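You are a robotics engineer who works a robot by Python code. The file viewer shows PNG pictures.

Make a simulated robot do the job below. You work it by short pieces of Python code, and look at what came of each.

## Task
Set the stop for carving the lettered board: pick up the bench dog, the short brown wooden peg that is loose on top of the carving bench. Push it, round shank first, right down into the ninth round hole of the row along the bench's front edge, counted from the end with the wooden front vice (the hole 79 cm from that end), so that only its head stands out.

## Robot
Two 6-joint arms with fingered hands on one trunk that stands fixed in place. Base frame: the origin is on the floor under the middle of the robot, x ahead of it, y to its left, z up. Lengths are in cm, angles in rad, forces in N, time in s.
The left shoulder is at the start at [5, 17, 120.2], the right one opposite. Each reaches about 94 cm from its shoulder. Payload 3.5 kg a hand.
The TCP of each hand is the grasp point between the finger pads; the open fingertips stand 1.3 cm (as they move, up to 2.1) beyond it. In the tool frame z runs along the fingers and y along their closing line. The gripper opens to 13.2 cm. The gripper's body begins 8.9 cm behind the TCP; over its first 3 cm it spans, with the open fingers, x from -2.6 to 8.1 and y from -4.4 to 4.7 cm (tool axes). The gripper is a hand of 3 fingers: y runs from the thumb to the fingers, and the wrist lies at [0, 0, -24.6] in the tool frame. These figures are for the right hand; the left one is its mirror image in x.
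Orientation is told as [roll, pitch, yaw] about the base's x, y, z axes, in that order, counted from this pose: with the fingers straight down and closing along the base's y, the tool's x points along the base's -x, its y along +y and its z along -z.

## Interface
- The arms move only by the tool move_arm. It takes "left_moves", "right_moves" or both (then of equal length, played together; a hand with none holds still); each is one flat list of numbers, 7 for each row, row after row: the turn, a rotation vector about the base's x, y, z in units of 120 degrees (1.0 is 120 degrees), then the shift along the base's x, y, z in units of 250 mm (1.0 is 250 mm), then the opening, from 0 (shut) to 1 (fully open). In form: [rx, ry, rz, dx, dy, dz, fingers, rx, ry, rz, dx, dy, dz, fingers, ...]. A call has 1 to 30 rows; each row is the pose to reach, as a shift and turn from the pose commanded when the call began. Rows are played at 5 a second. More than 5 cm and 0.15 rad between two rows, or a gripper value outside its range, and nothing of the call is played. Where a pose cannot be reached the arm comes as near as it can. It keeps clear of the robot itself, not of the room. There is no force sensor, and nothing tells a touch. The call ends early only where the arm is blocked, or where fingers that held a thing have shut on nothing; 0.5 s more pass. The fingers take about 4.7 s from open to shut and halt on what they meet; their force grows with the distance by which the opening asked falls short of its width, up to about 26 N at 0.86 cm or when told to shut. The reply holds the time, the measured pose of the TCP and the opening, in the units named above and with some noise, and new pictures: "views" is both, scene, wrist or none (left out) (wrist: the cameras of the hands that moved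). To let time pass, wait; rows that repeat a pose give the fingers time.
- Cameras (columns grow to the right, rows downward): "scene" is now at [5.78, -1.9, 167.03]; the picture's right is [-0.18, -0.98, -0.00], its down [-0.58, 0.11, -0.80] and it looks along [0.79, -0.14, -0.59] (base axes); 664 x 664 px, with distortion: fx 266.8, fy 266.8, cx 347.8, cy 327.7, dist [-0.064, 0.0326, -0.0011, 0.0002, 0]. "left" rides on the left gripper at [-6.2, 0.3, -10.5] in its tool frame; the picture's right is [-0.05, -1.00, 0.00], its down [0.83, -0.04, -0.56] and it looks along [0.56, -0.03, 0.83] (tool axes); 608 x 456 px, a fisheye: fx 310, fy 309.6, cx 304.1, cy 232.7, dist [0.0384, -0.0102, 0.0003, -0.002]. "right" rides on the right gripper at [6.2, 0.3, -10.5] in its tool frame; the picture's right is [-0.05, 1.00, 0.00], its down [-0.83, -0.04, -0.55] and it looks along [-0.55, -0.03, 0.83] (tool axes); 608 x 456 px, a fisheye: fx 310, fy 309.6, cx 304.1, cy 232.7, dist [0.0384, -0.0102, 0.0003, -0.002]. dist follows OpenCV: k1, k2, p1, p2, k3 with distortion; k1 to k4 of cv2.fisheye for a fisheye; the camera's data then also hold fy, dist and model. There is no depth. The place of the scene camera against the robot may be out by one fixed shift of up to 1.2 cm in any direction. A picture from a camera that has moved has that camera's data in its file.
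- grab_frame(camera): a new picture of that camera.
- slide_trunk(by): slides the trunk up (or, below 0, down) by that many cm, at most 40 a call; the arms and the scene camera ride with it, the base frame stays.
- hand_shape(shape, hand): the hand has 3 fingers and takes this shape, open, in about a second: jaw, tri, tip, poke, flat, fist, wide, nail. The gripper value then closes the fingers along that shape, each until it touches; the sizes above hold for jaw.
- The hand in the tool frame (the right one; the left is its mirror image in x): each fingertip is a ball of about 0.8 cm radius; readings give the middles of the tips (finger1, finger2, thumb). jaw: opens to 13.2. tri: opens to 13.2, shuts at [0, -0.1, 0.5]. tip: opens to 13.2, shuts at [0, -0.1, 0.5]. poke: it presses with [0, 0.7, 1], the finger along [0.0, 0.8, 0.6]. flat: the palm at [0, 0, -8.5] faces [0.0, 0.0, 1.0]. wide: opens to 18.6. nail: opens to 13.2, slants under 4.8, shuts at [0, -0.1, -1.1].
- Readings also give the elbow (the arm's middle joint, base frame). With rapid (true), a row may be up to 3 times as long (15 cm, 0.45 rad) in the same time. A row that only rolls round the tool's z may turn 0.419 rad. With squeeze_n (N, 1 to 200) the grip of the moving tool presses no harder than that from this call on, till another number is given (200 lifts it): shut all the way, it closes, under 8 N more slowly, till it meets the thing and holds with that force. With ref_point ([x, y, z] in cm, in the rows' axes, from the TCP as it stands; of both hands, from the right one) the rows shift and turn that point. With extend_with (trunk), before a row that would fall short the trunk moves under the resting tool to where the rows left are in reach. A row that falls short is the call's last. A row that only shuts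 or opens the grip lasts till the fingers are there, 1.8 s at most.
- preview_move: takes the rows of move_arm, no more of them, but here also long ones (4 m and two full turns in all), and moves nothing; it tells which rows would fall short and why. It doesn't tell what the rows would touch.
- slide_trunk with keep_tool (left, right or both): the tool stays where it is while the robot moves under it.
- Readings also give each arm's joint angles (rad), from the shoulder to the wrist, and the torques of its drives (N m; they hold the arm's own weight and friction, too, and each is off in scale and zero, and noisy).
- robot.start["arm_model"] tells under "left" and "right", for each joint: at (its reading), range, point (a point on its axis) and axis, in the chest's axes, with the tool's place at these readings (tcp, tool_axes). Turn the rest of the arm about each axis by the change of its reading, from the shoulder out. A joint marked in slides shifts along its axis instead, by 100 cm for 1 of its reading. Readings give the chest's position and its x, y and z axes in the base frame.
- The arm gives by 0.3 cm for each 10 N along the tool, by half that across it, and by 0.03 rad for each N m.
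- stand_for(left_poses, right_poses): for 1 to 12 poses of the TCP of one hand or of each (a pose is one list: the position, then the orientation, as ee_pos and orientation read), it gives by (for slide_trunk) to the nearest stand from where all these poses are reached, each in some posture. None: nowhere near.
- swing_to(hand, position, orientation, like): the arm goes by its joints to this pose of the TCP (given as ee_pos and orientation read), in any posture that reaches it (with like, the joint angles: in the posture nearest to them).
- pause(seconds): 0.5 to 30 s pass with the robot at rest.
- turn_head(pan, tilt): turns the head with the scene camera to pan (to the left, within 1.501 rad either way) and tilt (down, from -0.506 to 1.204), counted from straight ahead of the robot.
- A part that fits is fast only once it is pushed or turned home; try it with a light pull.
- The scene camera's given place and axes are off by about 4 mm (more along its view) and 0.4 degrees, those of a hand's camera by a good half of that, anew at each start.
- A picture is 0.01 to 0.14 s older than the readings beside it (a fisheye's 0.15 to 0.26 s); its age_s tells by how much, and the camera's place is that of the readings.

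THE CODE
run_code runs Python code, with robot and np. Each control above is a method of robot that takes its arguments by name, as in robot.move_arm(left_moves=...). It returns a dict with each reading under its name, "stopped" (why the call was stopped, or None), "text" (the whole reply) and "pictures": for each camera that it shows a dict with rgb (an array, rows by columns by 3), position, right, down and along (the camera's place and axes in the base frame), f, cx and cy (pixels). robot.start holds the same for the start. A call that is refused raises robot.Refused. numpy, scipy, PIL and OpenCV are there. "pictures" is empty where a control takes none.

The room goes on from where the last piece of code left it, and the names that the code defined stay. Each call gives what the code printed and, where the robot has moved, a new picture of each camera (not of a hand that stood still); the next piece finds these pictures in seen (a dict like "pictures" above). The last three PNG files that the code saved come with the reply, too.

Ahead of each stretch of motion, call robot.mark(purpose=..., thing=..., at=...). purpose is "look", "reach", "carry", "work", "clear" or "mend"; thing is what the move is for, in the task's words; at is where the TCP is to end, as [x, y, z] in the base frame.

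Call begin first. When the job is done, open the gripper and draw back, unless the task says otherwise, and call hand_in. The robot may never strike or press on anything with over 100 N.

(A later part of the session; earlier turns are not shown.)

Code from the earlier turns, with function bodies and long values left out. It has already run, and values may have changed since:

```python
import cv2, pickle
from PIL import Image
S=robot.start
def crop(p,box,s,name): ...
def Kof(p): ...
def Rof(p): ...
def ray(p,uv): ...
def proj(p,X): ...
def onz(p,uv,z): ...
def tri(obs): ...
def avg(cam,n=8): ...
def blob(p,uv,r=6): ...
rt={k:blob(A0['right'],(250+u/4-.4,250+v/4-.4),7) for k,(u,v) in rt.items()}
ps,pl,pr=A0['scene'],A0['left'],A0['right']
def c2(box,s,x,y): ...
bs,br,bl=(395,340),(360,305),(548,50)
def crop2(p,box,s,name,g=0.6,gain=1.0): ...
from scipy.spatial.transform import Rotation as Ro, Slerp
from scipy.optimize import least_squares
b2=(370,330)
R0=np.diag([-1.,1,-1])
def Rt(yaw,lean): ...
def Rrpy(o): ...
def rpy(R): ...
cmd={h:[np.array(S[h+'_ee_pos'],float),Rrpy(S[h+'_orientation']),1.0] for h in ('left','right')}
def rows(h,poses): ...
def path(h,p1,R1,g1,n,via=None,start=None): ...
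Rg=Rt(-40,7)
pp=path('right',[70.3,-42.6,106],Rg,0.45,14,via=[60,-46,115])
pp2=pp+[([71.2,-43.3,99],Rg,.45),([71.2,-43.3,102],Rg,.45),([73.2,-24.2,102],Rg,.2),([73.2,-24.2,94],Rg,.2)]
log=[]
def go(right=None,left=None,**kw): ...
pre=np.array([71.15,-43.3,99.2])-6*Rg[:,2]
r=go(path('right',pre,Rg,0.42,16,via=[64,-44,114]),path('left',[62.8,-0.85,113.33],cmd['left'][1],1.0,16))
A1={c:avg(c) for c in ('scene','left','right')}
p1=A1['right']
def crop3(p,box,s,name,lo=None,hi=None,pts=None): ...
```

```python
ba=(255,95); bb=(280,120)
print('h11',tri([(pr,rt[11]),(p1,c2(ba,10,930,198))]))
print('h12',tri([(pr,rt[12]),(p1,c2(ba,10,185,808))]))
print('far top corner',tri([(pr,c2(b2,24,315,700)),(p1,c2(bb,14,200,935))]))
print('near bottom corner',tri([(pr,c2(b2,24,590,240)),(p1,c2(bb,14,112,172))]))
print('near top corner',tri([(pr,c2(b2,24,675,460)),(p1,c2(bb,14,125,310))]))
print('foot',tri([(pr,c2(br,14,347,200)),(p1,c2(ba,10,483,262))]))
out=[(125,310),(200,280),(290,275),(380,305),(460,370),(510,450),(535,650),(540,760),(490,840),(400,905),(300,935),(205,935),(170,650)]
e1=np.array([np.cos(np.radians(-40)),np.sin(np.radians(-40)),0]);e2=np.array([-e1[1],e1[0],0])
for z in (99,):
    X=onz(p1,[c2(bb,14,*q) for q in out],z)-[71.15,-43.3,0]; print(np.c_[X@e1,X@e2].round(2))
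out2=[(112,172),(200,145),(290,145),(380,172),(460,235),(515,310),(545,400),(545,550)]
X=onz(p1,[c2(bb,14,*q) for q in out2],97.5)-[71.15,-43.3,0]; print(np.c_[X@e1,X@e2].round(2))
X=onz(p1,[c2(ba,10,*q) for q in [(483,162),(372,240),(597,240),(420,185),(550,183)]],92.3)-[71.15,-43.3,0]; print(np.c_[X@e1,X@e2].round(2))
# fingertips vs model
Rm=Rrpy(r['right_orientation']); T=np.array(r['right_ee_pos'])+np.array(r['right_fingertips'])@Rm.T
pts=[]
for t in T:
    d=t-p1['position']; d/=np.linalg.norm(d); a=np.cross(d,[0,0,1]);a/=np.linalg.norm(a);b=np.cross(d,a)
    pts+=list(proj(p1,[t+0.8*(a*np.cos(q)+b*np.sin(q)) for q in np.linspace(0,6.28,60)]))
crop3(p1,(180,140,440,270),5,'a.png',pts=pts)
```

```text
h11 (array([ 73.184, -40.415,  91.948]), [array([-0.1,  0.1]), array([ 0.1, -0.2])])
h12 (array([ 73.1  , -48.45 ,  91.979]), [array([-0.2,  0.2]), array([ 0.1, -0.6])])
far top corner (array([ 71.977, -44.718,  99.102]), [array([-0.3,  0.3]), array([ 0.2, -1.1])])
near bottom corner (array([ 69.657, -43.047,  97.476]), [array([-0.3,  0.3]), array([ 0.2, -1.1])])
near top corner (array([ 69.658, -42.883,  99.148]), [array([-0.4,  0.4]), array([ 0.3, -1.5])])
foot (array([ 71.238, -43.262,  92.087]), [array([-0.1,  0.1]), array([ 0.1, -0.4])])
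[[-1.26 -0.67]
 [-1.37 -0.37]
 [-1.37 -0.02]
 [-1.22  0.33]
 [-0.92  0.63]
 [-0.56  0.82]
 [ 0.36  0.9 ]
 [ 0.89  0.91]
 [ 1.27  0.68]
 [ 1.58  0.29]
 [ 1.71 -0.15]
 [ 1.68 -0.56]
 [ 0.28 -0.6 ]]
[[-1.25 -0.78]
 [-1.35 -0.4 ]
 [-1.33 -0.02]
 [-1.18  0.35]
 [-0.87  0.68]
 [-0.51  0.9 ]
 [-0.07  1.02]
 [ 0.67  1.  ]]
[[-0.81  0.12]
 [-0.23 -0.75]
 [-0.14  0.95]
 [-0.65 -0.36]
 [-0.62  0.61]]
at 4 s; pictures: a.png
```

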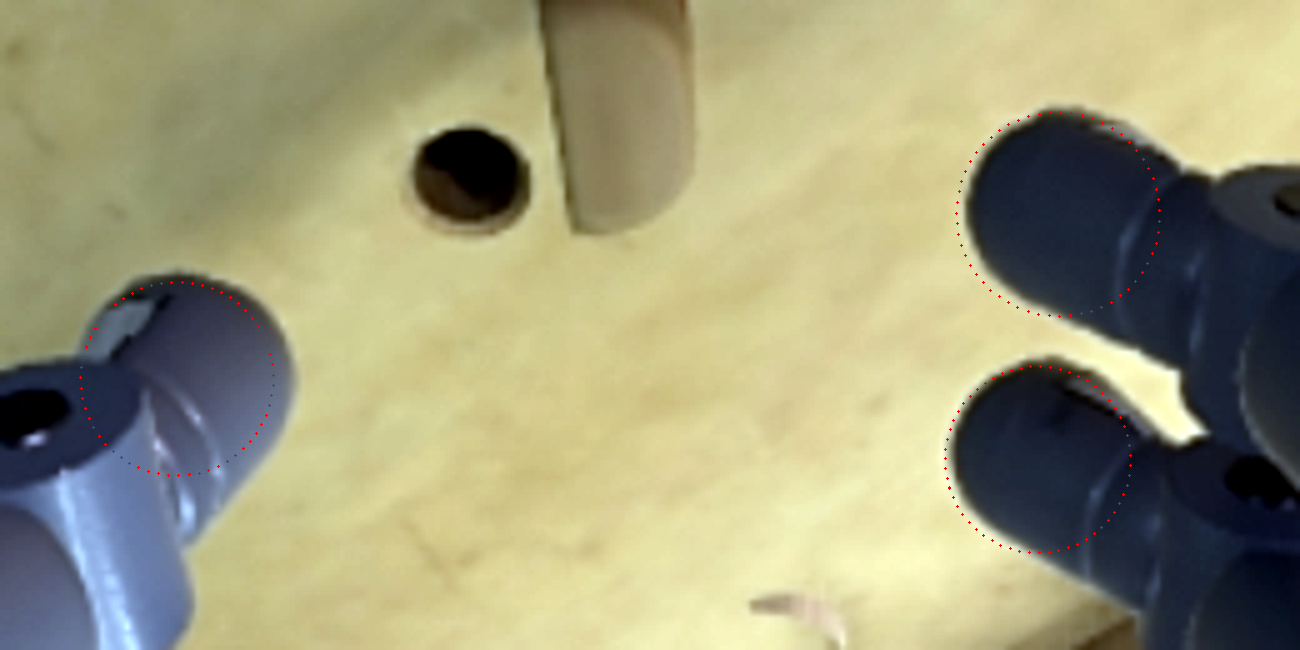

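```python
for i in range(3):
    f=robot.grab_frame(camera='right'); print({k:v for k,v in f.items() if k in('time_s','right_ee_pos','right_orientation')},f['pictures']['right']['position'])
Rg=Rt(-38,5.5)
C=np.array([71.15,-43.3,98.48])+0.12*e1+0.06*e2
G=C-0.5*Rg[:,2]
off=np.array(r['right_ee_pos'])-cmd['right'][0]; print(G,off)
pp=path('right',G-0.75*off,Rg,0.24,7)
t=robot.preview_move(right_moves=rows('right',pp))['text']; print(t)
if t.startswith('every row'):
    robot.mark(purpose='reach',thing='bench dog',at=[float(x) for x in G])
    r=go(pp)
    A2={c:avg(c) for c in ('scene','right')}
    crop3(A2['right'],(220,130,400,300),6,'a.png')
```

```text
{} [ 65.11 -37.68 114.89]
{} [ 65.11 -37.68 114.89]
{} [ 65.11 -37.68 114.89]
[ 71.243 -43.302  98.978] [-0.04   0.18   0.215]
every row is in reach
right fingertips at the last pose, as now bent (base frame): [[72.5, -39.9, 98.4], [74.4, -41.3, 98.6], [69.0, -46.3, 98.6]]
None
time_s: 6.2
left_ee_pos: [62.62, -0.78, 113.39]
left_orientation: [0.002, 0.002, -0.001]
left_width: 13.18
left_shape: jaw
left_fingertips: [[-1.18, 7.37, 0.51], [1.26, 7.4, 0.42], [0.02, -7.49, 0.36]]
left_joint angles: [-0.3, 1.861, 0.0, 0.208, 0.0, -1.861, 1.869]
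left_joint torques: [1.86, 13.06, -0.09, 6.35, -0.09, -0.3, -0.08]
left_elbow: [53.33, 1.9, 135.04]
right_ee_pos: [71.24, -43.22, 99.01]
right_orientation: [-0.004, -0.095, -0.663]
right_width: 2.96
right_shape: jaw
right_fingertips: [[1.2, 2.15, 0.43], [-1.18, 2.09, 0.38], [0.04, -1.88, 0.16]]
right_joint angles: [0.367, 1.621, 0.0, 0.269, -0.031, -1.527, -1.276]
right_joint torques: [-0.13, 16.64, 0.5, 1.05, -0.11, 0.04, 0.03]
right_elbow: [60.12, -38.03, 123.12]
right joints allow a turn about the tool's z of: [4.189, -1.745]
trunk travel left (down, up): [-68.7, 2.3]
chest position: [0.15, -0.05, 120.15]
chest axes: [[1.0, 0.0, -0.0012], [0.0, 1.0, 0.0005], [0.0012, -0.0005, 1.0]]
head pan, tilt: [-0.182, 0.635]
at 6 s; pictures: scene, right, a.png
```

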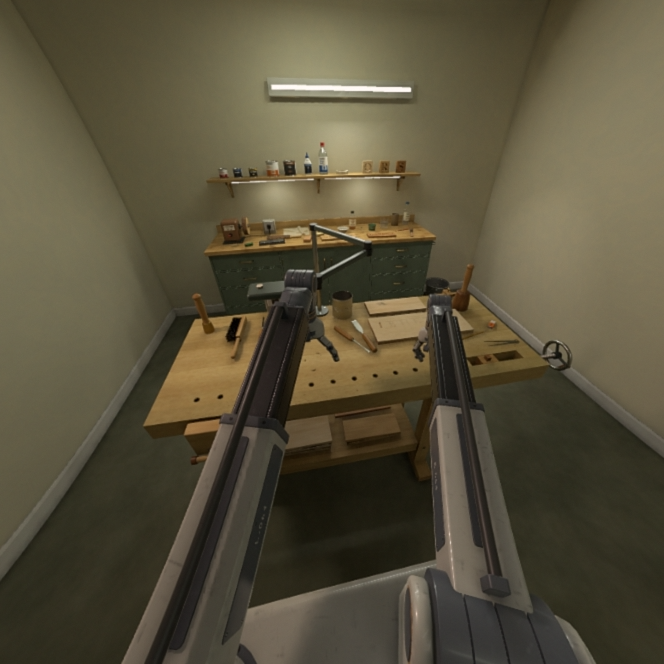

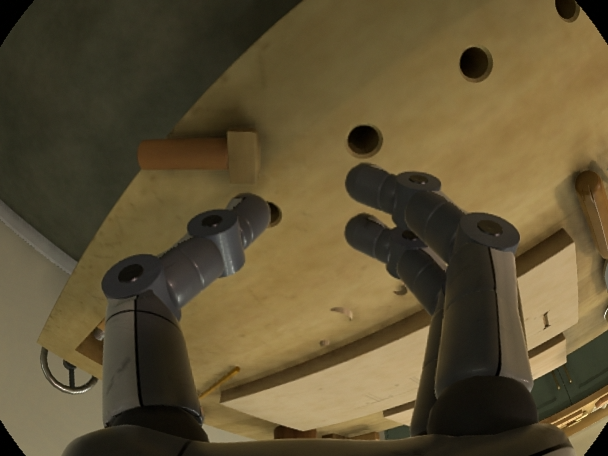

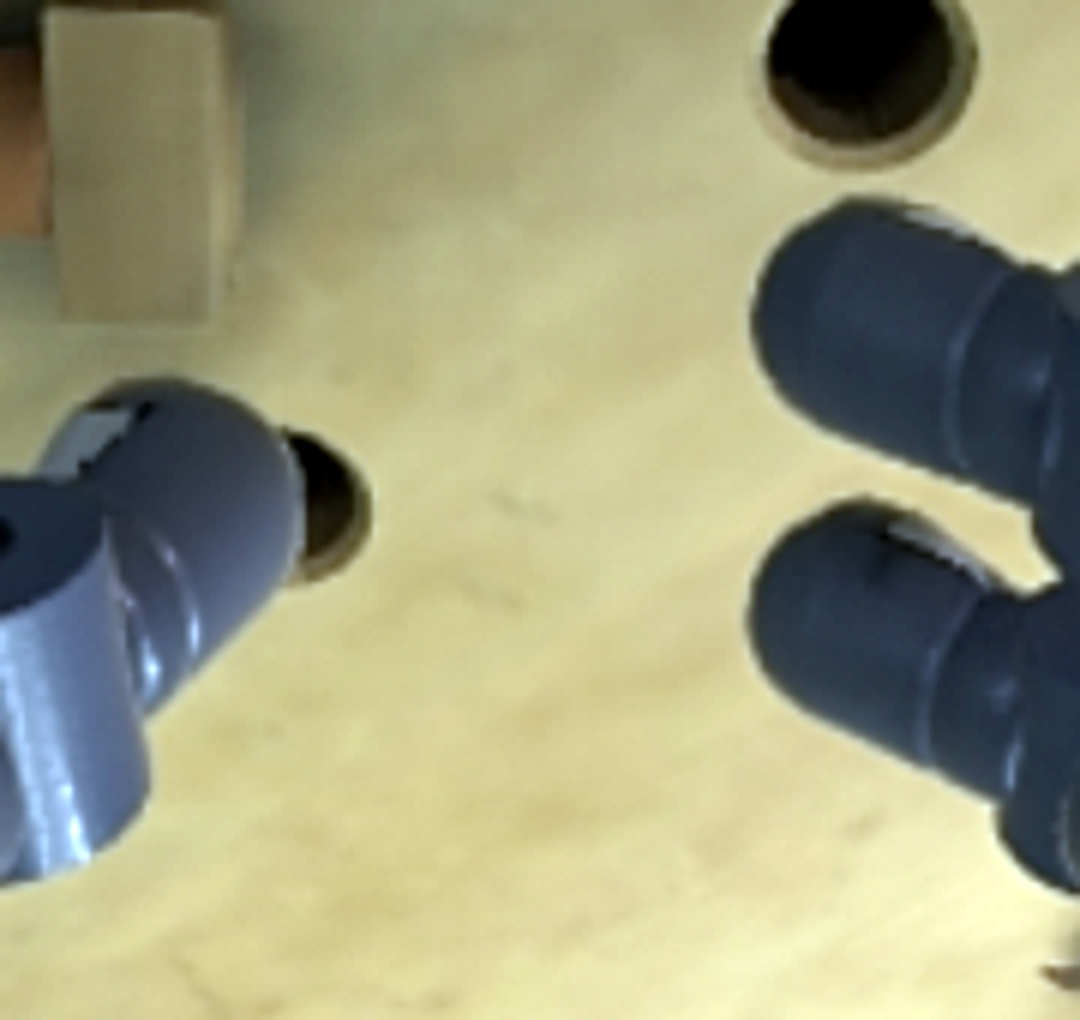

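```python
p2=A2['right']; p3=avg('right')
print(np.abs(p3['rgb'].astype(float)-p2['rgb']).mean(), p2['position'],p3['position'])
print(r['pictures'].keys())
Rm=Rrpy(r['right_orientation']); T=np.array(r['right_ee_pos'])+np.array(r['right_fingertips'])@Rm.T
def tippts(p,T,rad=(0.8,0.8,0.8)):
    pts=[]
    for t,ra in zip(T,rad):
        d=t-p['position']; d/=np.linalg.norm(d); a=np.cross(d,[0,0,1]);a/=np.linalg.norm(a);b=np.cross(d,a)
        pts+=list(proj(p,[t+ra*(a*np.cos(q)+b*np.sin(q)) for q in np.linspace(0,6.28,60)]))
    return pts
crop3(p3,(180,130,440,280),5,'a.png',pts=tippts(p3,T))
crop3(p3,(125,105,285,205),8,'b.png')
crop2(A2['scene'],(380,320,480,410),9,'c.png')
print(robot.grab_frame(camera='right')['text'])
```

```text
0.9638470490920283 [ 65.82 -38.51 108.73] [ 65.82 -38.51 108.73]
dict_keys([])
taken
at 6 s; pictures: a.png, b.png, c.png
```

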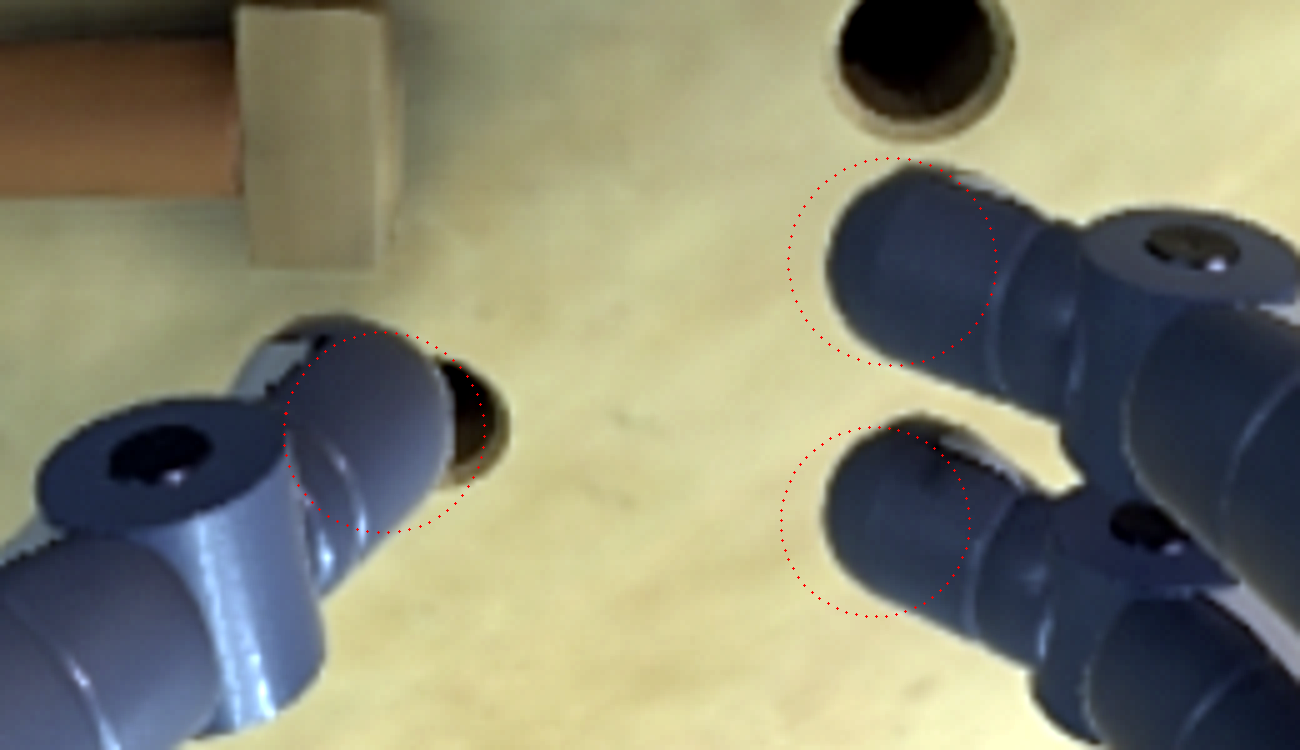

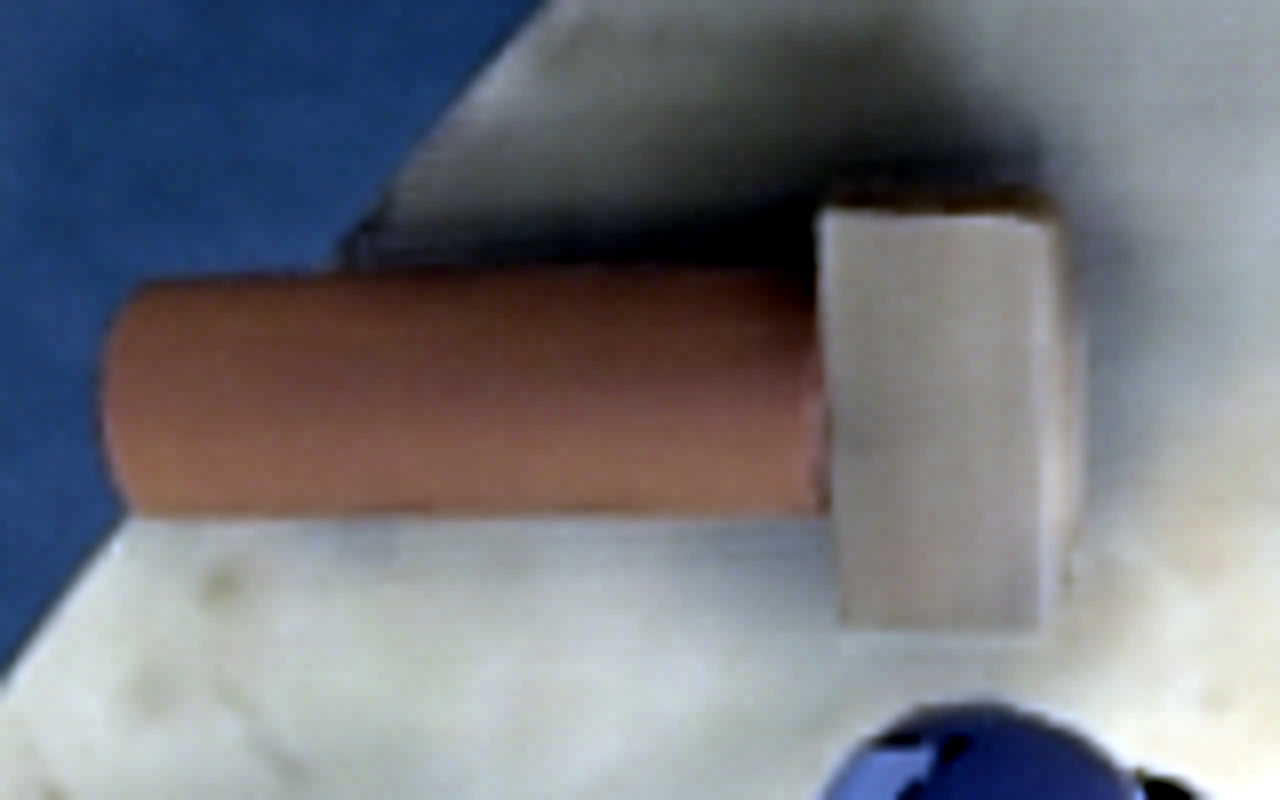

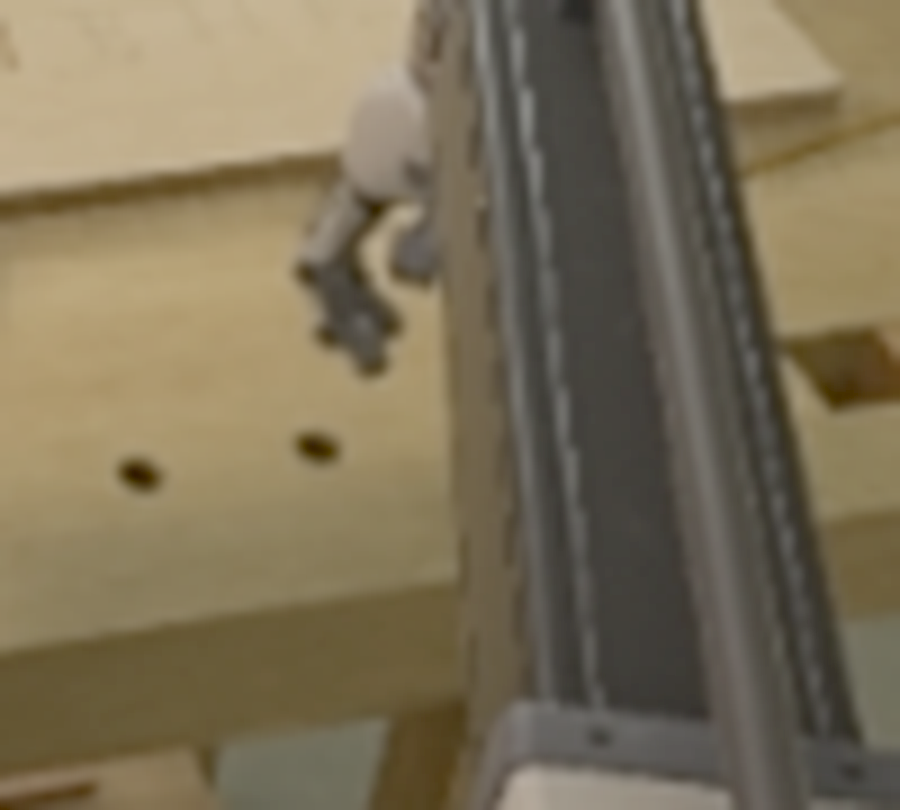

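```python
print(robot.preview_move(right_moves=[0,0,0,0,0,0,0.24])['text']); print(T)
print('tcp from cam',p3['position']-Rm@np.array([6.14,0.36,-10.39]))
s3=avg('scene')
d=(A2['scene']['rgb'].astype(float)-s3['rgb']).mean(2)[330:400,390:460]
Image.fromarray(np.clip(128+d*10,0,255).astype(np.uint8)).resize((700,700),Image.NEAREST).save('a.png')
b3=(125,105)
cor=[(820,210),(1055,222),(1050,632),(842,628)]
for z in (93.5,93.75,94,94.4):
    X=onz(p3,[c2(b3,8,*q) for q in cor],z); print(z,X[:,:2].round(2).tolist(),np.linalg.norm(X-np.roll(X,1,0),axis=1))
sh=[(150,283),(400,270),(780,265),(140,516),(400,517),(780,514),(100,400)]
X=onz(p3,[c2(b3,8,*q) for q in sh],92.9);print(X)
print('edge',onz(p3,[c2(b3,8,*q) for q in [(550,0),(400,170),(120,525),(0,680)]]+[(302,1),(76,260)],92.0))
crop3(p3,(335,110,395,170),14,'b.png')
crop3(p3,(445,35,505,95),14,'c.png')
```

```text
every row is in reach
right fingertips at the last pose, as now bent (base frame): [[71.6, -41.0, 98.5], [73.5, -42.4, 98.7], [70.1, -44.9, 98.8]]
[[ 71.653 -40.817  98.46 ]
 [ 73.48  -42.32   98.735]
 [ 70.063 -44.687  98.854]]
tcp from cam [ 71.167 -43.195  98.971]
93.5 [[67.45, -45.21], [68.58, -44.14], [70.74, -46.39], [69.69, -47.49]] [3.198 1.555 3.119 1.515]
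93.75 [[67.43, -45.1], [68.53, -44.05], [70.66, -46.26], [69.63, -47.34]] [3.145 1.529 3.068 1.49 ]
94 [[67.4, -44.99], [68.49, -43.96], [70.58, -46.13], [69.57, -47.2]] [3.093 1.504 3.016 1.466]
94.4 [[67.36, -44.82], [68.42, -43.81], [70.45, -45.93], [69.47, -46.96]] [3.009 1.463 2.934 1.426]
[[ 64.258 -49.481  92.9  ]
 [ 65.642 -48.005  92.9  ]
 [ 67.594 -45.982  92.9  ]
 [ 65.283 -51.207  92.9  ]
 [ 66.847 -49.634  92.9  ]
 [ 68.889 -47.459  92.9  ]
 [ 64.484 -50.593  92.9  ]]
edge [[ 65.15  -46.086  92.   ]
 [ 65.139 -47.902  92.   ]
 [ 65.164 -52.136  92.   ]
 [ 65.122 -54.342  92.   ]
 [ 65.17  -38.042  92.   ]
 [ 64.9   -65.444  92.   ]]
at 6 s; pictures: scene, a.png, b.png, c.png
```

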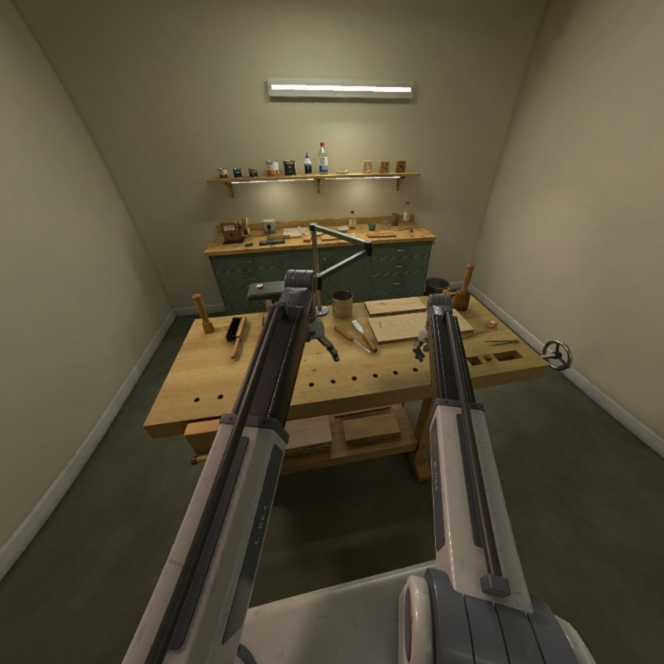

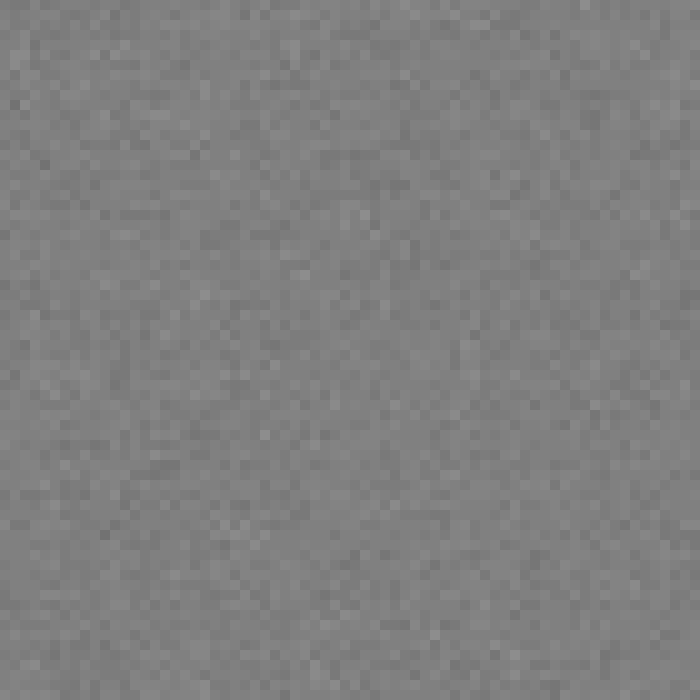

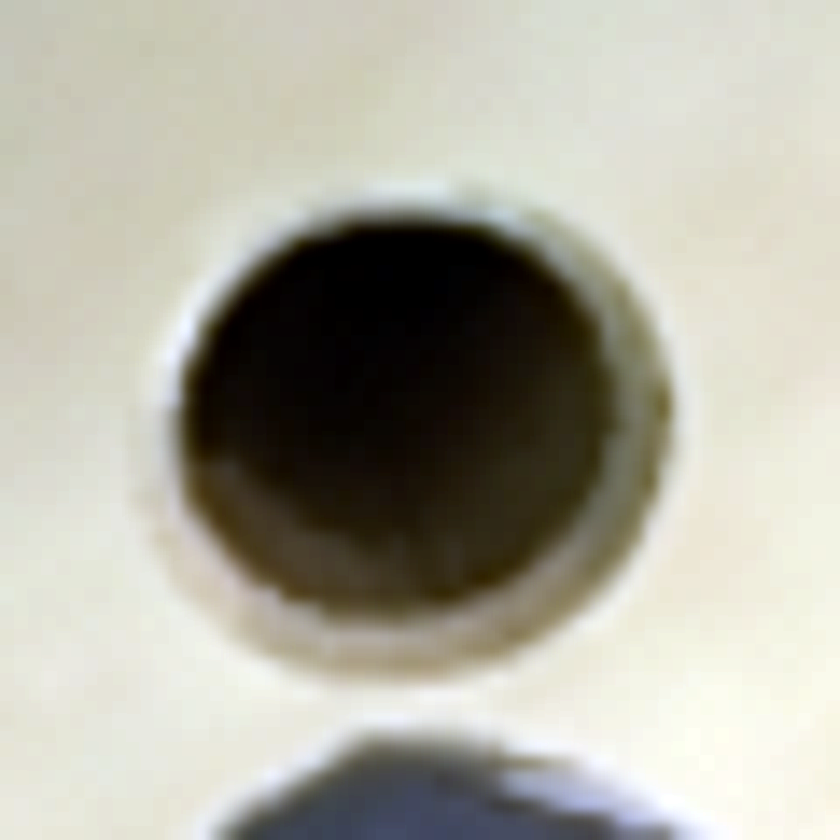

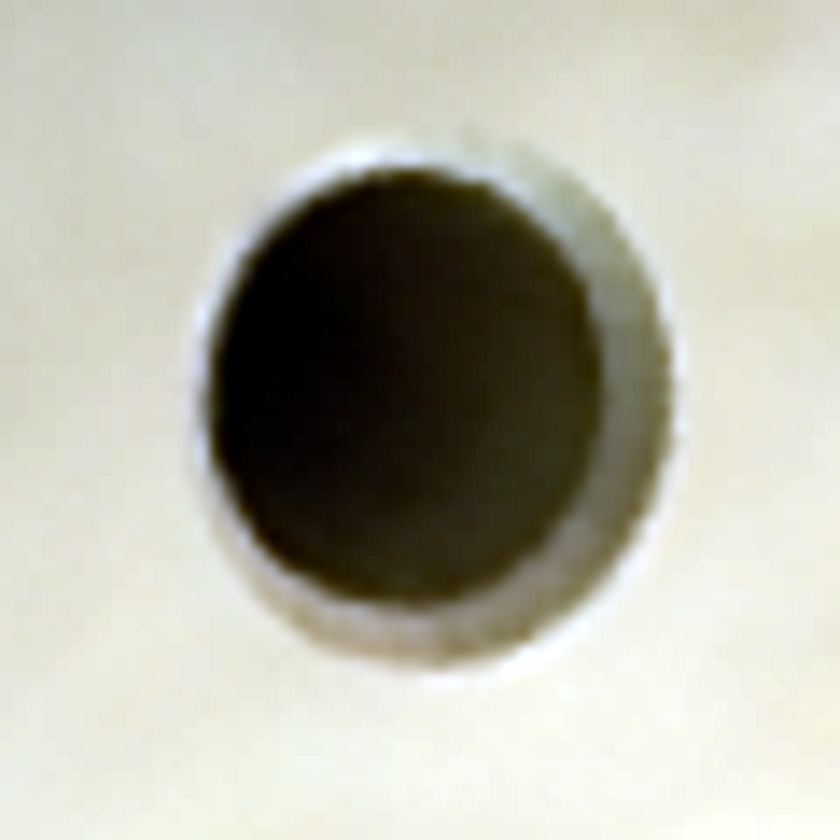

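```python
print(p3['age_s'],p2['age_s'],s3['age_s'])
def Rax(a,deg): return Ro.from_rotvec(np.array(a,float)/np.linalg.norm(a)*np.radians(deg)).as_matrix()
ang=46.2; a=np.array([np.cos(np.radians(ang)),np.sin(np.radians(ang)),0]); n=np.array([a[1],-a[0],0])
Rs=Rt(ang-180,0); print(Rs)
Rs=Rax(a,-2)@Rax(n,-6)@Rs; print(Rs)
U=np.array([68.63,-46.32,92.9])
G=U-2.15*a-0.45*Rs[:,2]+[0,0,0.08]; print(G, np.linalg.norm(G-24.6*Rs[:,2]-[5,-17,120.2]))
def Rarm(az,pitch,rel): return Rax([0,0,1],az)@Rax([0,1,0],-pitch)@Rax([0,0,1],rel-180)@R0
pp=path('right',G+[0,0,4.5],Rs,0.36,6)+[(G,Rs,.36),(G+[0,0,4],Rs,.1)]
H9=np.array([73.25,-24.3,92.0])
for s in np.linspace(0,1,15)[1:]:
    p=(G+[0,0,4])*(1-s)+(H9+[0,0,6])*s
    az=np.degrees(np.arctan2(p[1]+17,p[0]-5))
    pp.append((p,Rarm(az,84*s,72.6*(1-s)),.1))
pp.append((H9+[0,0,2.4],pp[-1][1],.1))
print(pp[-1][1]); print(robot.preview_move(right_moves=rows('right',pp))['text'])
```

```text
0.231 0.231 0.069
[[ 0.692  0.722  0.   ]
 [ 0.722 -0.692  0.   ]
 [ 0.     0.    -1.   ]]
[[ 0.691  0.721 -0.047]
 [ 0.715 -0.692 -0.099]
 [-0.104  0.035 -0.994]]
[ 67.163 -47.827  93.427] 69.43410773877376
[[ 0.104 -0.106  0.989]
 [-0.011 -0.994 -0.106]
 [ 0.995  0.    -0.105]]
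every row is in reach
right fingertips at the last pose, as now bent (base frame): [[73.5, -26.3, 95.7], [73.3, -26.3, 93.3], [73.6, -22.3, 94.6]]
at 6 s; pictures: scene
```

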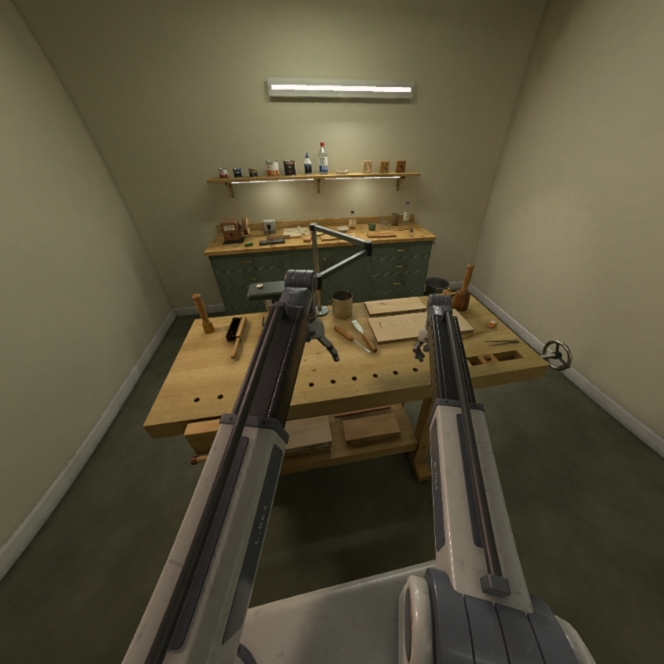

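```python
off=np.array(r['right_ee_pos'])-cmd['right'][0]; print(off)
off=np.array([-0.05,0.2,0.17])
robot.mark(purpose='mend',thing='bench dog',at=[float(x) for x in G+[0,0,4]])
r=go(path('right',G+[0,0,4]-off,Rs,0.40,17))
p4=avg('right')
def tips(r): return np.array(r['right_ee_pos'])+np.array(r['right_fingertips'])@Rrpy(r['right_orientation']).T
crop3(p4,(190,90,430,290),5,'a.png',pts=tippts(p4,tips(r)))
```

```text
[-0.033  0.217  0.193]
None
time_s: 10.0
left_ee_pos: [62.62, -0.79, 113.39]
left_orientation: [0.002, 0.002, -0.001]
left_width: 13.18
left_shape: jaw
left_fingertips: [[-1.18, 7.37, 0.51], [1.26, 7.4, 0.42], [0.02, -7.49, 0.36]]
left_joint angles: [-0.3, 1.861, 0.0, 0.208, 0.0, -1.861, 1.869]
left_joint torques: [1.51, 12.71, -0.23, 6.59, -0.09, -0.31, -0.07]
left_elbow: [53.33, 1.9, 135.04]
right_ee_pos: [67.2, -47.97, 97.45]
right_orientation: [0.033, -0.106, -2.34]
right_width: 5.22
right_shape: jaw
right_fingertips: [[1.16, 3.44, 0.47], [-1.12, 3.37, 0.55], [-0.03, -3.5, 0.35]]
right_joint angles: [0.422, 1.599, 0.0, 0.274, -0.112, -1.6, 0.34]
right_joint torques: [0.27, 15.81, 1.08, 0.29, -0.1, -0.02, 0.03]
right_elbow: [59.41, -41.44, 121.91]
right joints allow a turn about the tool's z of: [2.618, -3.316]
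trunk travel left (down, up): [-68.7, 2.3]
chest position: [0.15, -0.06, 120.15]
chest axes: [[1.0, 0.0, -0.0012], [0.0, 1.0, 0.0006], [0.0012, -0.0006, 1.0]]
head pan, tilt: [-0.182, 0.635]
at 10 s; pictures: scene, right, a.png
```

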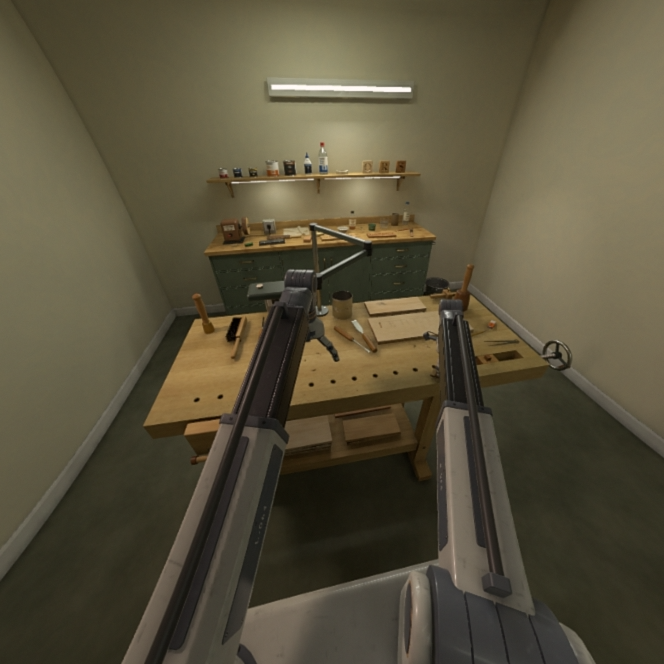

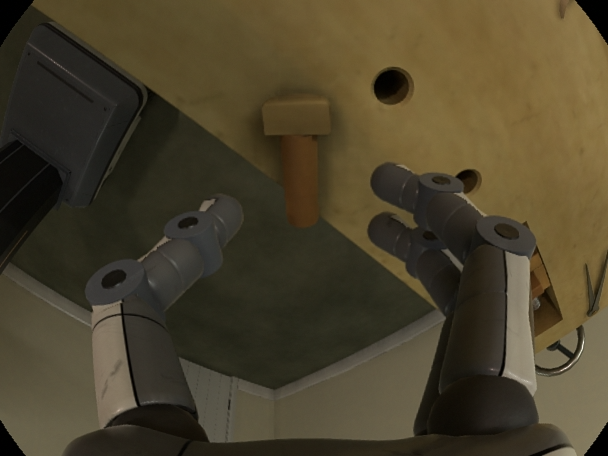

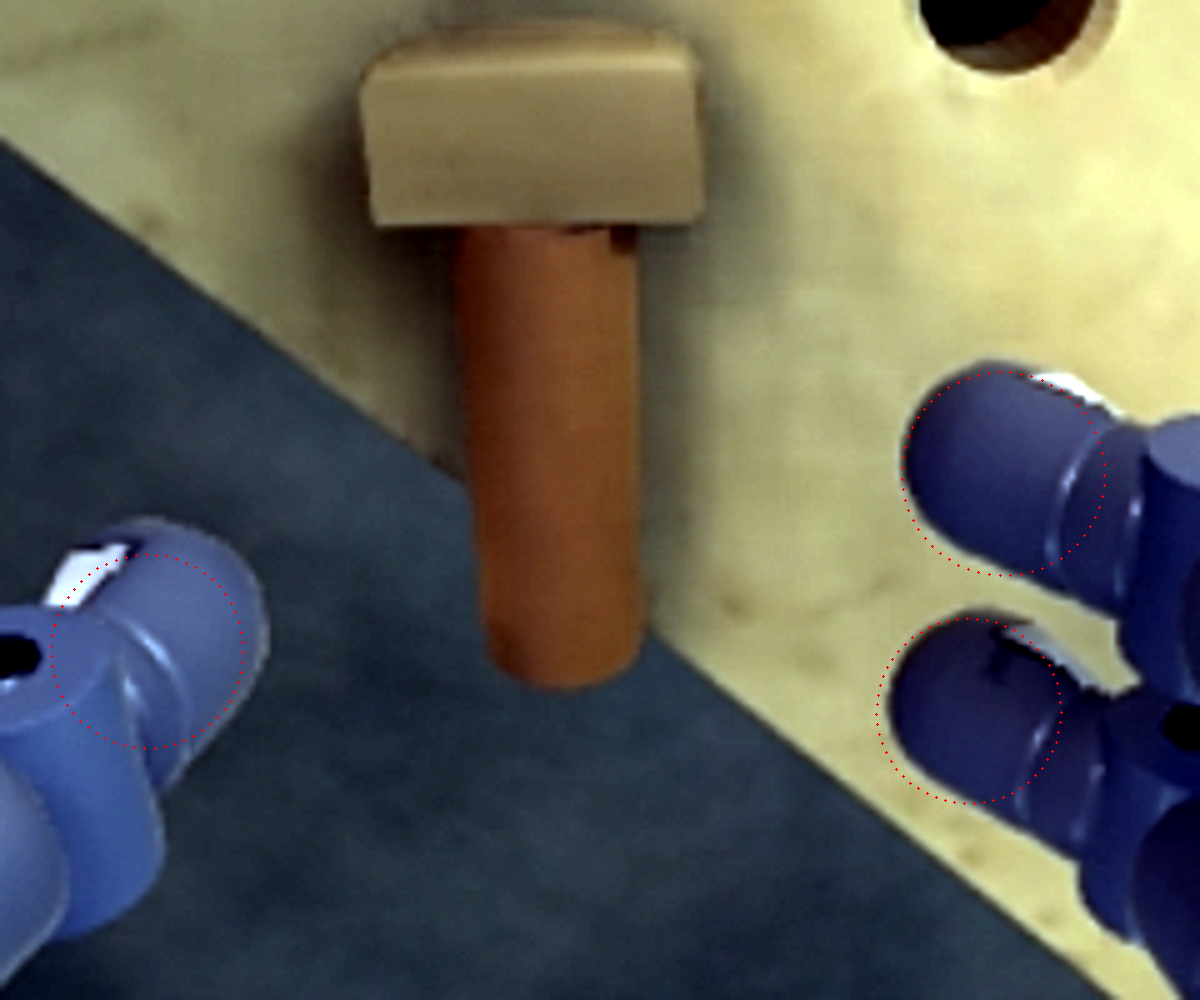

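```python
from scipy.ndimage import map_coordinates, gaussian_filter
def hole_edge(p,c,z=91.85,r0=0.6,r1=1.25,N=36):
    # rim of the dark bore: half-way crossing along radial lines
    g=p['rgb'].astype(float).mean(2); out=[]
    for q in np.linspace(0,2*np.pi,N,endpoint=False):
        rr=np.linspace(r0,r1,40); X=np.c_[c[0]+rr*np.cos(q),c[1]+rr*np.sin(q),np.full(40,z)]
        uv=proj(p,X)
        if uv.min()<1 or uv[:,0].max()>606 or uv[:,1].max()>454: continue
        v=map_coordinates(g,[uv[:,1],uv[:,0]],order=3); d=np.gradient(gaussian_filter(v,1.5)); i=np.argmax(d)
        if 1<i<38: out.append(uv[i])
    return np.array(out)
def fit_hole(p,c,z=91.85):
    c=np.array(c[:2],float)
    for it in range(3):
        e=hole_edge(p,c,z,0.5,1.4); X=onz(p,e,z)[:,:2]
        s=least_squares(lambda w:np.linalg.norm(X-w[:2],axis=1)-w[2],[*c,.9],loss='soft_l1',f_scale=.03); c=s.x[:2]
    return s.x,np.std(s.fun),proj(p,[*c,z])[0]
hy=lambda k:-40.42-8*(k-11)
views={'pr':(pr,[10,11,12,13]),'p1':(p1,[10,11,12]),'p3':(p3,[10,11]),'p4':(p4,[12])}
obs=[]
for nme,(p,ks) in views.items():
    for k in ks:
        w,sd,uv=fit_hole(p,(73.2,hy(k))); print(nme,k,w,round(sd,3)); obs.append((nme,k,uv))
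b4=(190,90)
for u3,u4 in [((820,210),(374,225)),((842,628),(704,221)),((1040,222),(364,88)),((1040,632),(692,62))]:
    print(tri([(p3,c2(b3,8,*u3)),(p4,c2(b4,5,*u4))]))
print(onz(p4,[c2(b4,5,*q) for q in [(456,260),(638,260),(468,480),(641,480),(484,630),(644,630)]],92.9))
print('edge',onz(p4,[c2(b4,5,*q) for q in [(0,140),(440,468),(660,640),(1120,995)]],92.0))
```

```text
pr 10 [ 73.383 -32.222   1.086] 0.063
pr 11 [ 73.348 -40.309   1.061] 0.059
pr 12 [ 73.289 -48.348   0.994] 0.12
pr 13 [ 73.123 -56.489   0.947] 0.113
p1 10 [ 73.251 -32.289   1.061] 0.073
p1 11 [ 73.257 -40.409   1.034] 0.088
p1 12 [ 73.22  -48.497   0.992] 0.073
p3 10 [ 73.404 -32.299   1.057] 0.093
p3 11 [ 73.4   -40.329   1.037] 0.075
p4 12 [ 73.335 -48.593   0.991] 0.068
(array([ 67.458, -45.395,  93.216]), [array([-1. ,  0.4]), array([-0.4, -1.2])])
(array([ 69.652, -47.531,  93.57 ]), [array([-1.2,  0.6]), array([-0.6, -1.6])])
(array([ 68.495, -44.391,  93.322]), [array([-2.1,  0.7]), array([-0.9, -2.4])])
(array([ 70.637, -46.396,  93.64 ]), [array([-0.4,  0.1]), array([-0.2, -0.5])])
[[ 67.558 -46.351  92.9  ]
 [ 68.75  -47.671  92.9  ]
 [ 65.738 -48.102  92.9  ]
 [ 66.964 -49.475  92.9  ]
 [ 64.362 -49.539  92.9  ]
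 [ 65.57  -50.905  92.9  ]]
edge [[ 65.28  -42.115  92.   ]
 [ 65.236 -48.107  92.   ]
 [ 65.169 -51.682  92.   ]
 [ 65.159 -62.359  92.   ]]
at 10 s; pictures: none, as the robot has not moved
```

```python
from scipy.signal import find_peaks
def hole_edge(p,c,z=91.85,r0=0.6,r1=1.3,N=32):
    g=np.log(p['rgb'].astype(float).mean(2)+12); out=[]
    for q in np.linspace(0,2*np.pi,N,endpoint=False):
        rr=np.linspace(r0,r1,71); X=np.c_[c[0]+rr*np.cos(q),c[1]+rr*np.sin(q),np.full(71,z)]
        uv=proj(p,X)
        if uv.min()<1 or uv[:,0].max()>606 or uv[:,1].max()>454: continue
        v=map_coordinates(g,[uv[:,1],uv[:,0]],order=3); d=np.gradient(gaussian_filter(v,1.5))
        pk,_=find_peaks(d,height=0.55*d.max())
        if len(pk): out.append(uv[pk[0]])
    return np.array(out)
E={}
for nme,(p,ks) in views.items():
    for k in ks: E[nme,k]=hole_edge(p,(73.25,hy(k)))
def fix(p,m,e=np.zeros(6)):
    R=Rof(p); q=dict(p); q['position']=p['position']+R@m[:3]+e[:3]
    R=Ro.from_rotvec(e[3:]).as_matrix()@R@Ro.from_rotvec(m[3:]).as_matrix()
    q['right'],q['down'],q['along']=R.T; return q
dogc=[((820,210),(374,225)),((842,628),(704,221))]
edge_obs={'p3':[c2(b3,8,*q) for q in [(550,0),(400,170),(120,525),(0,680)]],'p4':[c2(b4,5,*q) for q in [(0,140),(440,468),(660,640),(1120,995)]]}
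names=list(views)
def rimres(q,e,c,zt,ri,ch):
    d1=np.linalg.norm(onz(q,e,zt-ch)[:,:2]-c,axis=1)-ri; d2=np.linalg.norm(onz(q,e,zt)[:,:2]-c,axis=1)-ri-ch
    return np.maximum(d1,d2)
def res(w):
    m=w[:6]; x0,y0,zt,th,ri,xe=w[6:12]; ee=w[12:].reshape(-1,6)
    Q={nme:fix(views[nme][0],m,ee[i]) for i,nme in enumerate(names)}
    o=[m[:3]/0.2,m[3:]/0.004,(ee[:,:3]/0.04).ravel(),(ee[:,3:]/0.0015).ravel()]
    for (nme,k),e in E.items():
        c=np.array([x0+8*(k-11)*np.sin(th),y0-8*(k-11)]); q=Q[nme]
        dist=np.linalg.norm(q['position']-[*c,zt])
        o.append(rimres(q,e,c,zt,ri,0.2)/(dist/310*0.8))
    for u3,u4 in dogc:
        d1=ray(Q['p3'],c2(b3,8,*u3));d2=ray(Q['p4'],c2(b4,5,*u4));nn=np.cross(d1,d2);nn/=np.linalg.norm(nn)
        o.append([nn@(Q['p3']['position']-Q['p4']['position'])/0.05])
    for nme,e in edge_obs.items():
        X=onz(Q[nme],e,zt); o.append((X[:,0]-xe+(X[:,1]-y0)*np.sin(th))/0.06)
    return np.concatenate(o)
s=least_squares(res,np.r_[np.zeros(6),73.25,-40.4,92,0,.93,65.2,np.zeros(6*len(names))],loss='soft_l1',x_scale='jac')
sd=np.sqrt(np.diag(np.linalg.inv(s.jac.T@s.jac)))
print(s.x[:12],sd[:12],s.x[12:].reshape(-1,6),np.std(s.fun))
M=s.x[:6]; Q={nme:fix(views[nme][0],M,s.x[12:].reshape(-1,6)[i]) for i,nme in enumerate(names)}
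for u3,u4 in dogc: print(tri([(Q['p3'],c2(b3,8,*u3)),(Q['p4'],c2(b4,5,*u4))]))
zt=s.x[8]
X=onz(Q['p4'],[c2(b4,5,*q) for q in [(456,260),(638,260),(468,480),(641,480),(484,630),(644,630)]],zt+.9);print((X[::2]+X[1::2])/2)
X=onz(Q['p3'],[c2(b3,8,*q) for q in sh],zt+.9);print((X[:3]+X[3:6])/2)
crop3(p3,(335,110,395,170),10,'a.png',pts=E['p3',11])
crop3(p4,(363,56,423,116),10,'b.png',pts=E['p4',12])
```

```text
[ -0.066   0.131   0.064   0.002  -0.003  -0.003  73.059 -40.579  92.126   0.001   0.896  65.023] [0.064 0.154 0.181 0.002 0.003 0.003 0.052 0.053 0.235 0.004 0.004 0.072] [[ 0.015  0.009 -0.005 -0.001 -0.001  0.001]
 [ 0.028  0.009 -0.141  0.001 -0.    -0.001]
 [-0.146 -0.018  0.014  0.     0.001  0.   ]
 [ 0.002 -0.001  0.046 -0.     0.     0.   ]] 1.0946628506492275
(array([ 67.315, -45.424,  93.467]), [array([ 0.1, -0.1]), array([0.1, 0.2])])
(array([ 69.484, -47.545,  93.781]), [array([-0.2,  0.1]), array([-0.1, -0.2])])
[[ 68.004 -46.995  93.026]
 [ 66.211 -48.764  93.026]
 [ 64.835 -50.191  93.026]]
[[ 64.625 -50.488  93.026]
 [ 66.093 -48.962  93.026]
 [ 68.079 -46.864  93.026]]
at 10 s; pictures: a.png, b.png
```

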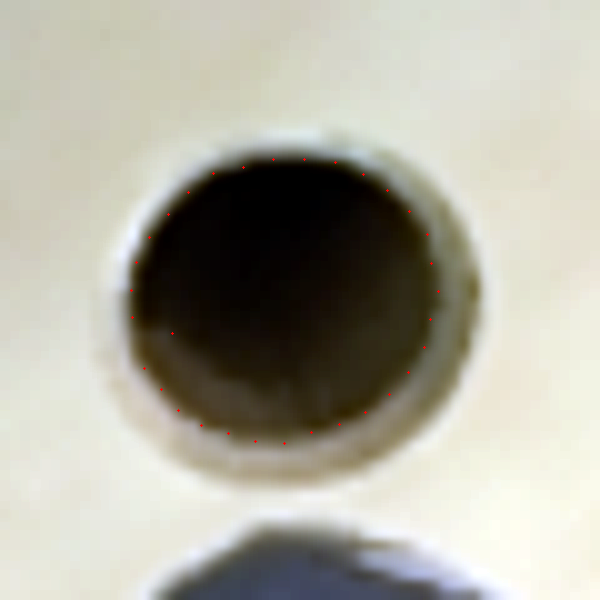

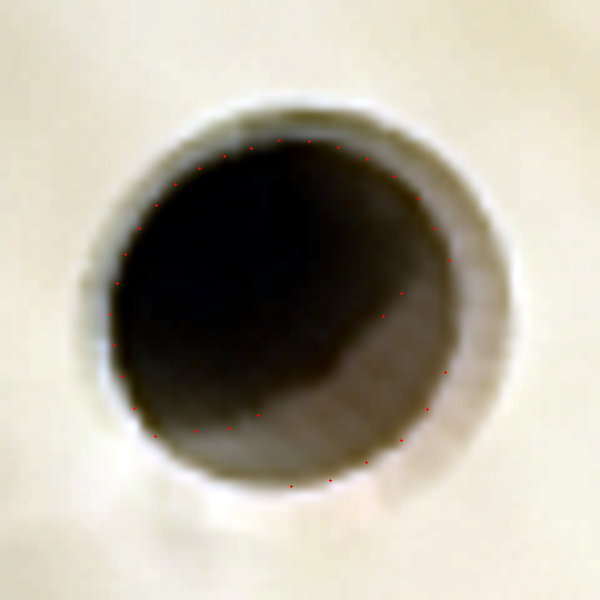

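```python
off=np.array([-0.03,0.11,0.19])
G=np.array([66.95,-48.04,93.0])-0.45*Rs[:,2]; print(G)
robot.mark(purpose='mend',thing='bench dog',at=[float(x) for x in G])
r=go(path('right',G-off,Rs,0.40,6))
p5=fix(avg('right'),M)
crop3(p5,(190,90,430,310),5,'a.png',pts=tippts(p5,tips(r)))
```

```text
[ 66.971 -47.995  93.447]
None
time_s: 11.7
left_ee_pos: [62.61, -0.78, 113.4]
left_orientation: [0.002, 0.002, -0.001]
left_width: 13.18
left_shape: jaw
left_fingertips: [[-1.18, 7.37, 0.51], [1.26, 7.4, 0.42], [0.02, -7.49, 0.36]]
left_joint angles: [-0.3, 1.861, 0.0, 0.208, 0.0, -1.861, 1.869]
left_joint torques: [1.6, 12.55, 0.07, 6.59, -0.08, -0.26, -0.13]
left_elbow: [53.33, 1.9, 135.04]
right_ee_pos: [66.96, -48.0, 93.43]
right_orientation: [0.037, -0.108, -2.339]
right_width: 5.21
right_shape: jaw
right_fingertips: [[1.16, 3.44, 0.47], [-1.12, 3.37, 0.55], [-0.03, -3.5, 0.35]]
right_joint angles: [0.424, 1.539, 0.0, 0.272, -0.112, -1.539, 0.344]
right_joint torques: [-0.06, 14.71, 0.57, -1.31, -0.06, -0.01, -0.02]
right_elbow: [58.85, -41.03, 118.53]
right joints allow a turn about the tool's z of: [2.618, -3.316]
trunk travel left (down, up): [-68.7, 2.3]
chest position: [0.13, -0.05, 120.16]
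chest axes: [[1.0, 0.0, -0.001], [0.0, 1.0, 0.0005], [0.001, -0.0005, 1.0]]
head pan, tilt: [-0.182, 0.635]
at 12 s; pictures: scene, right, a.png
```

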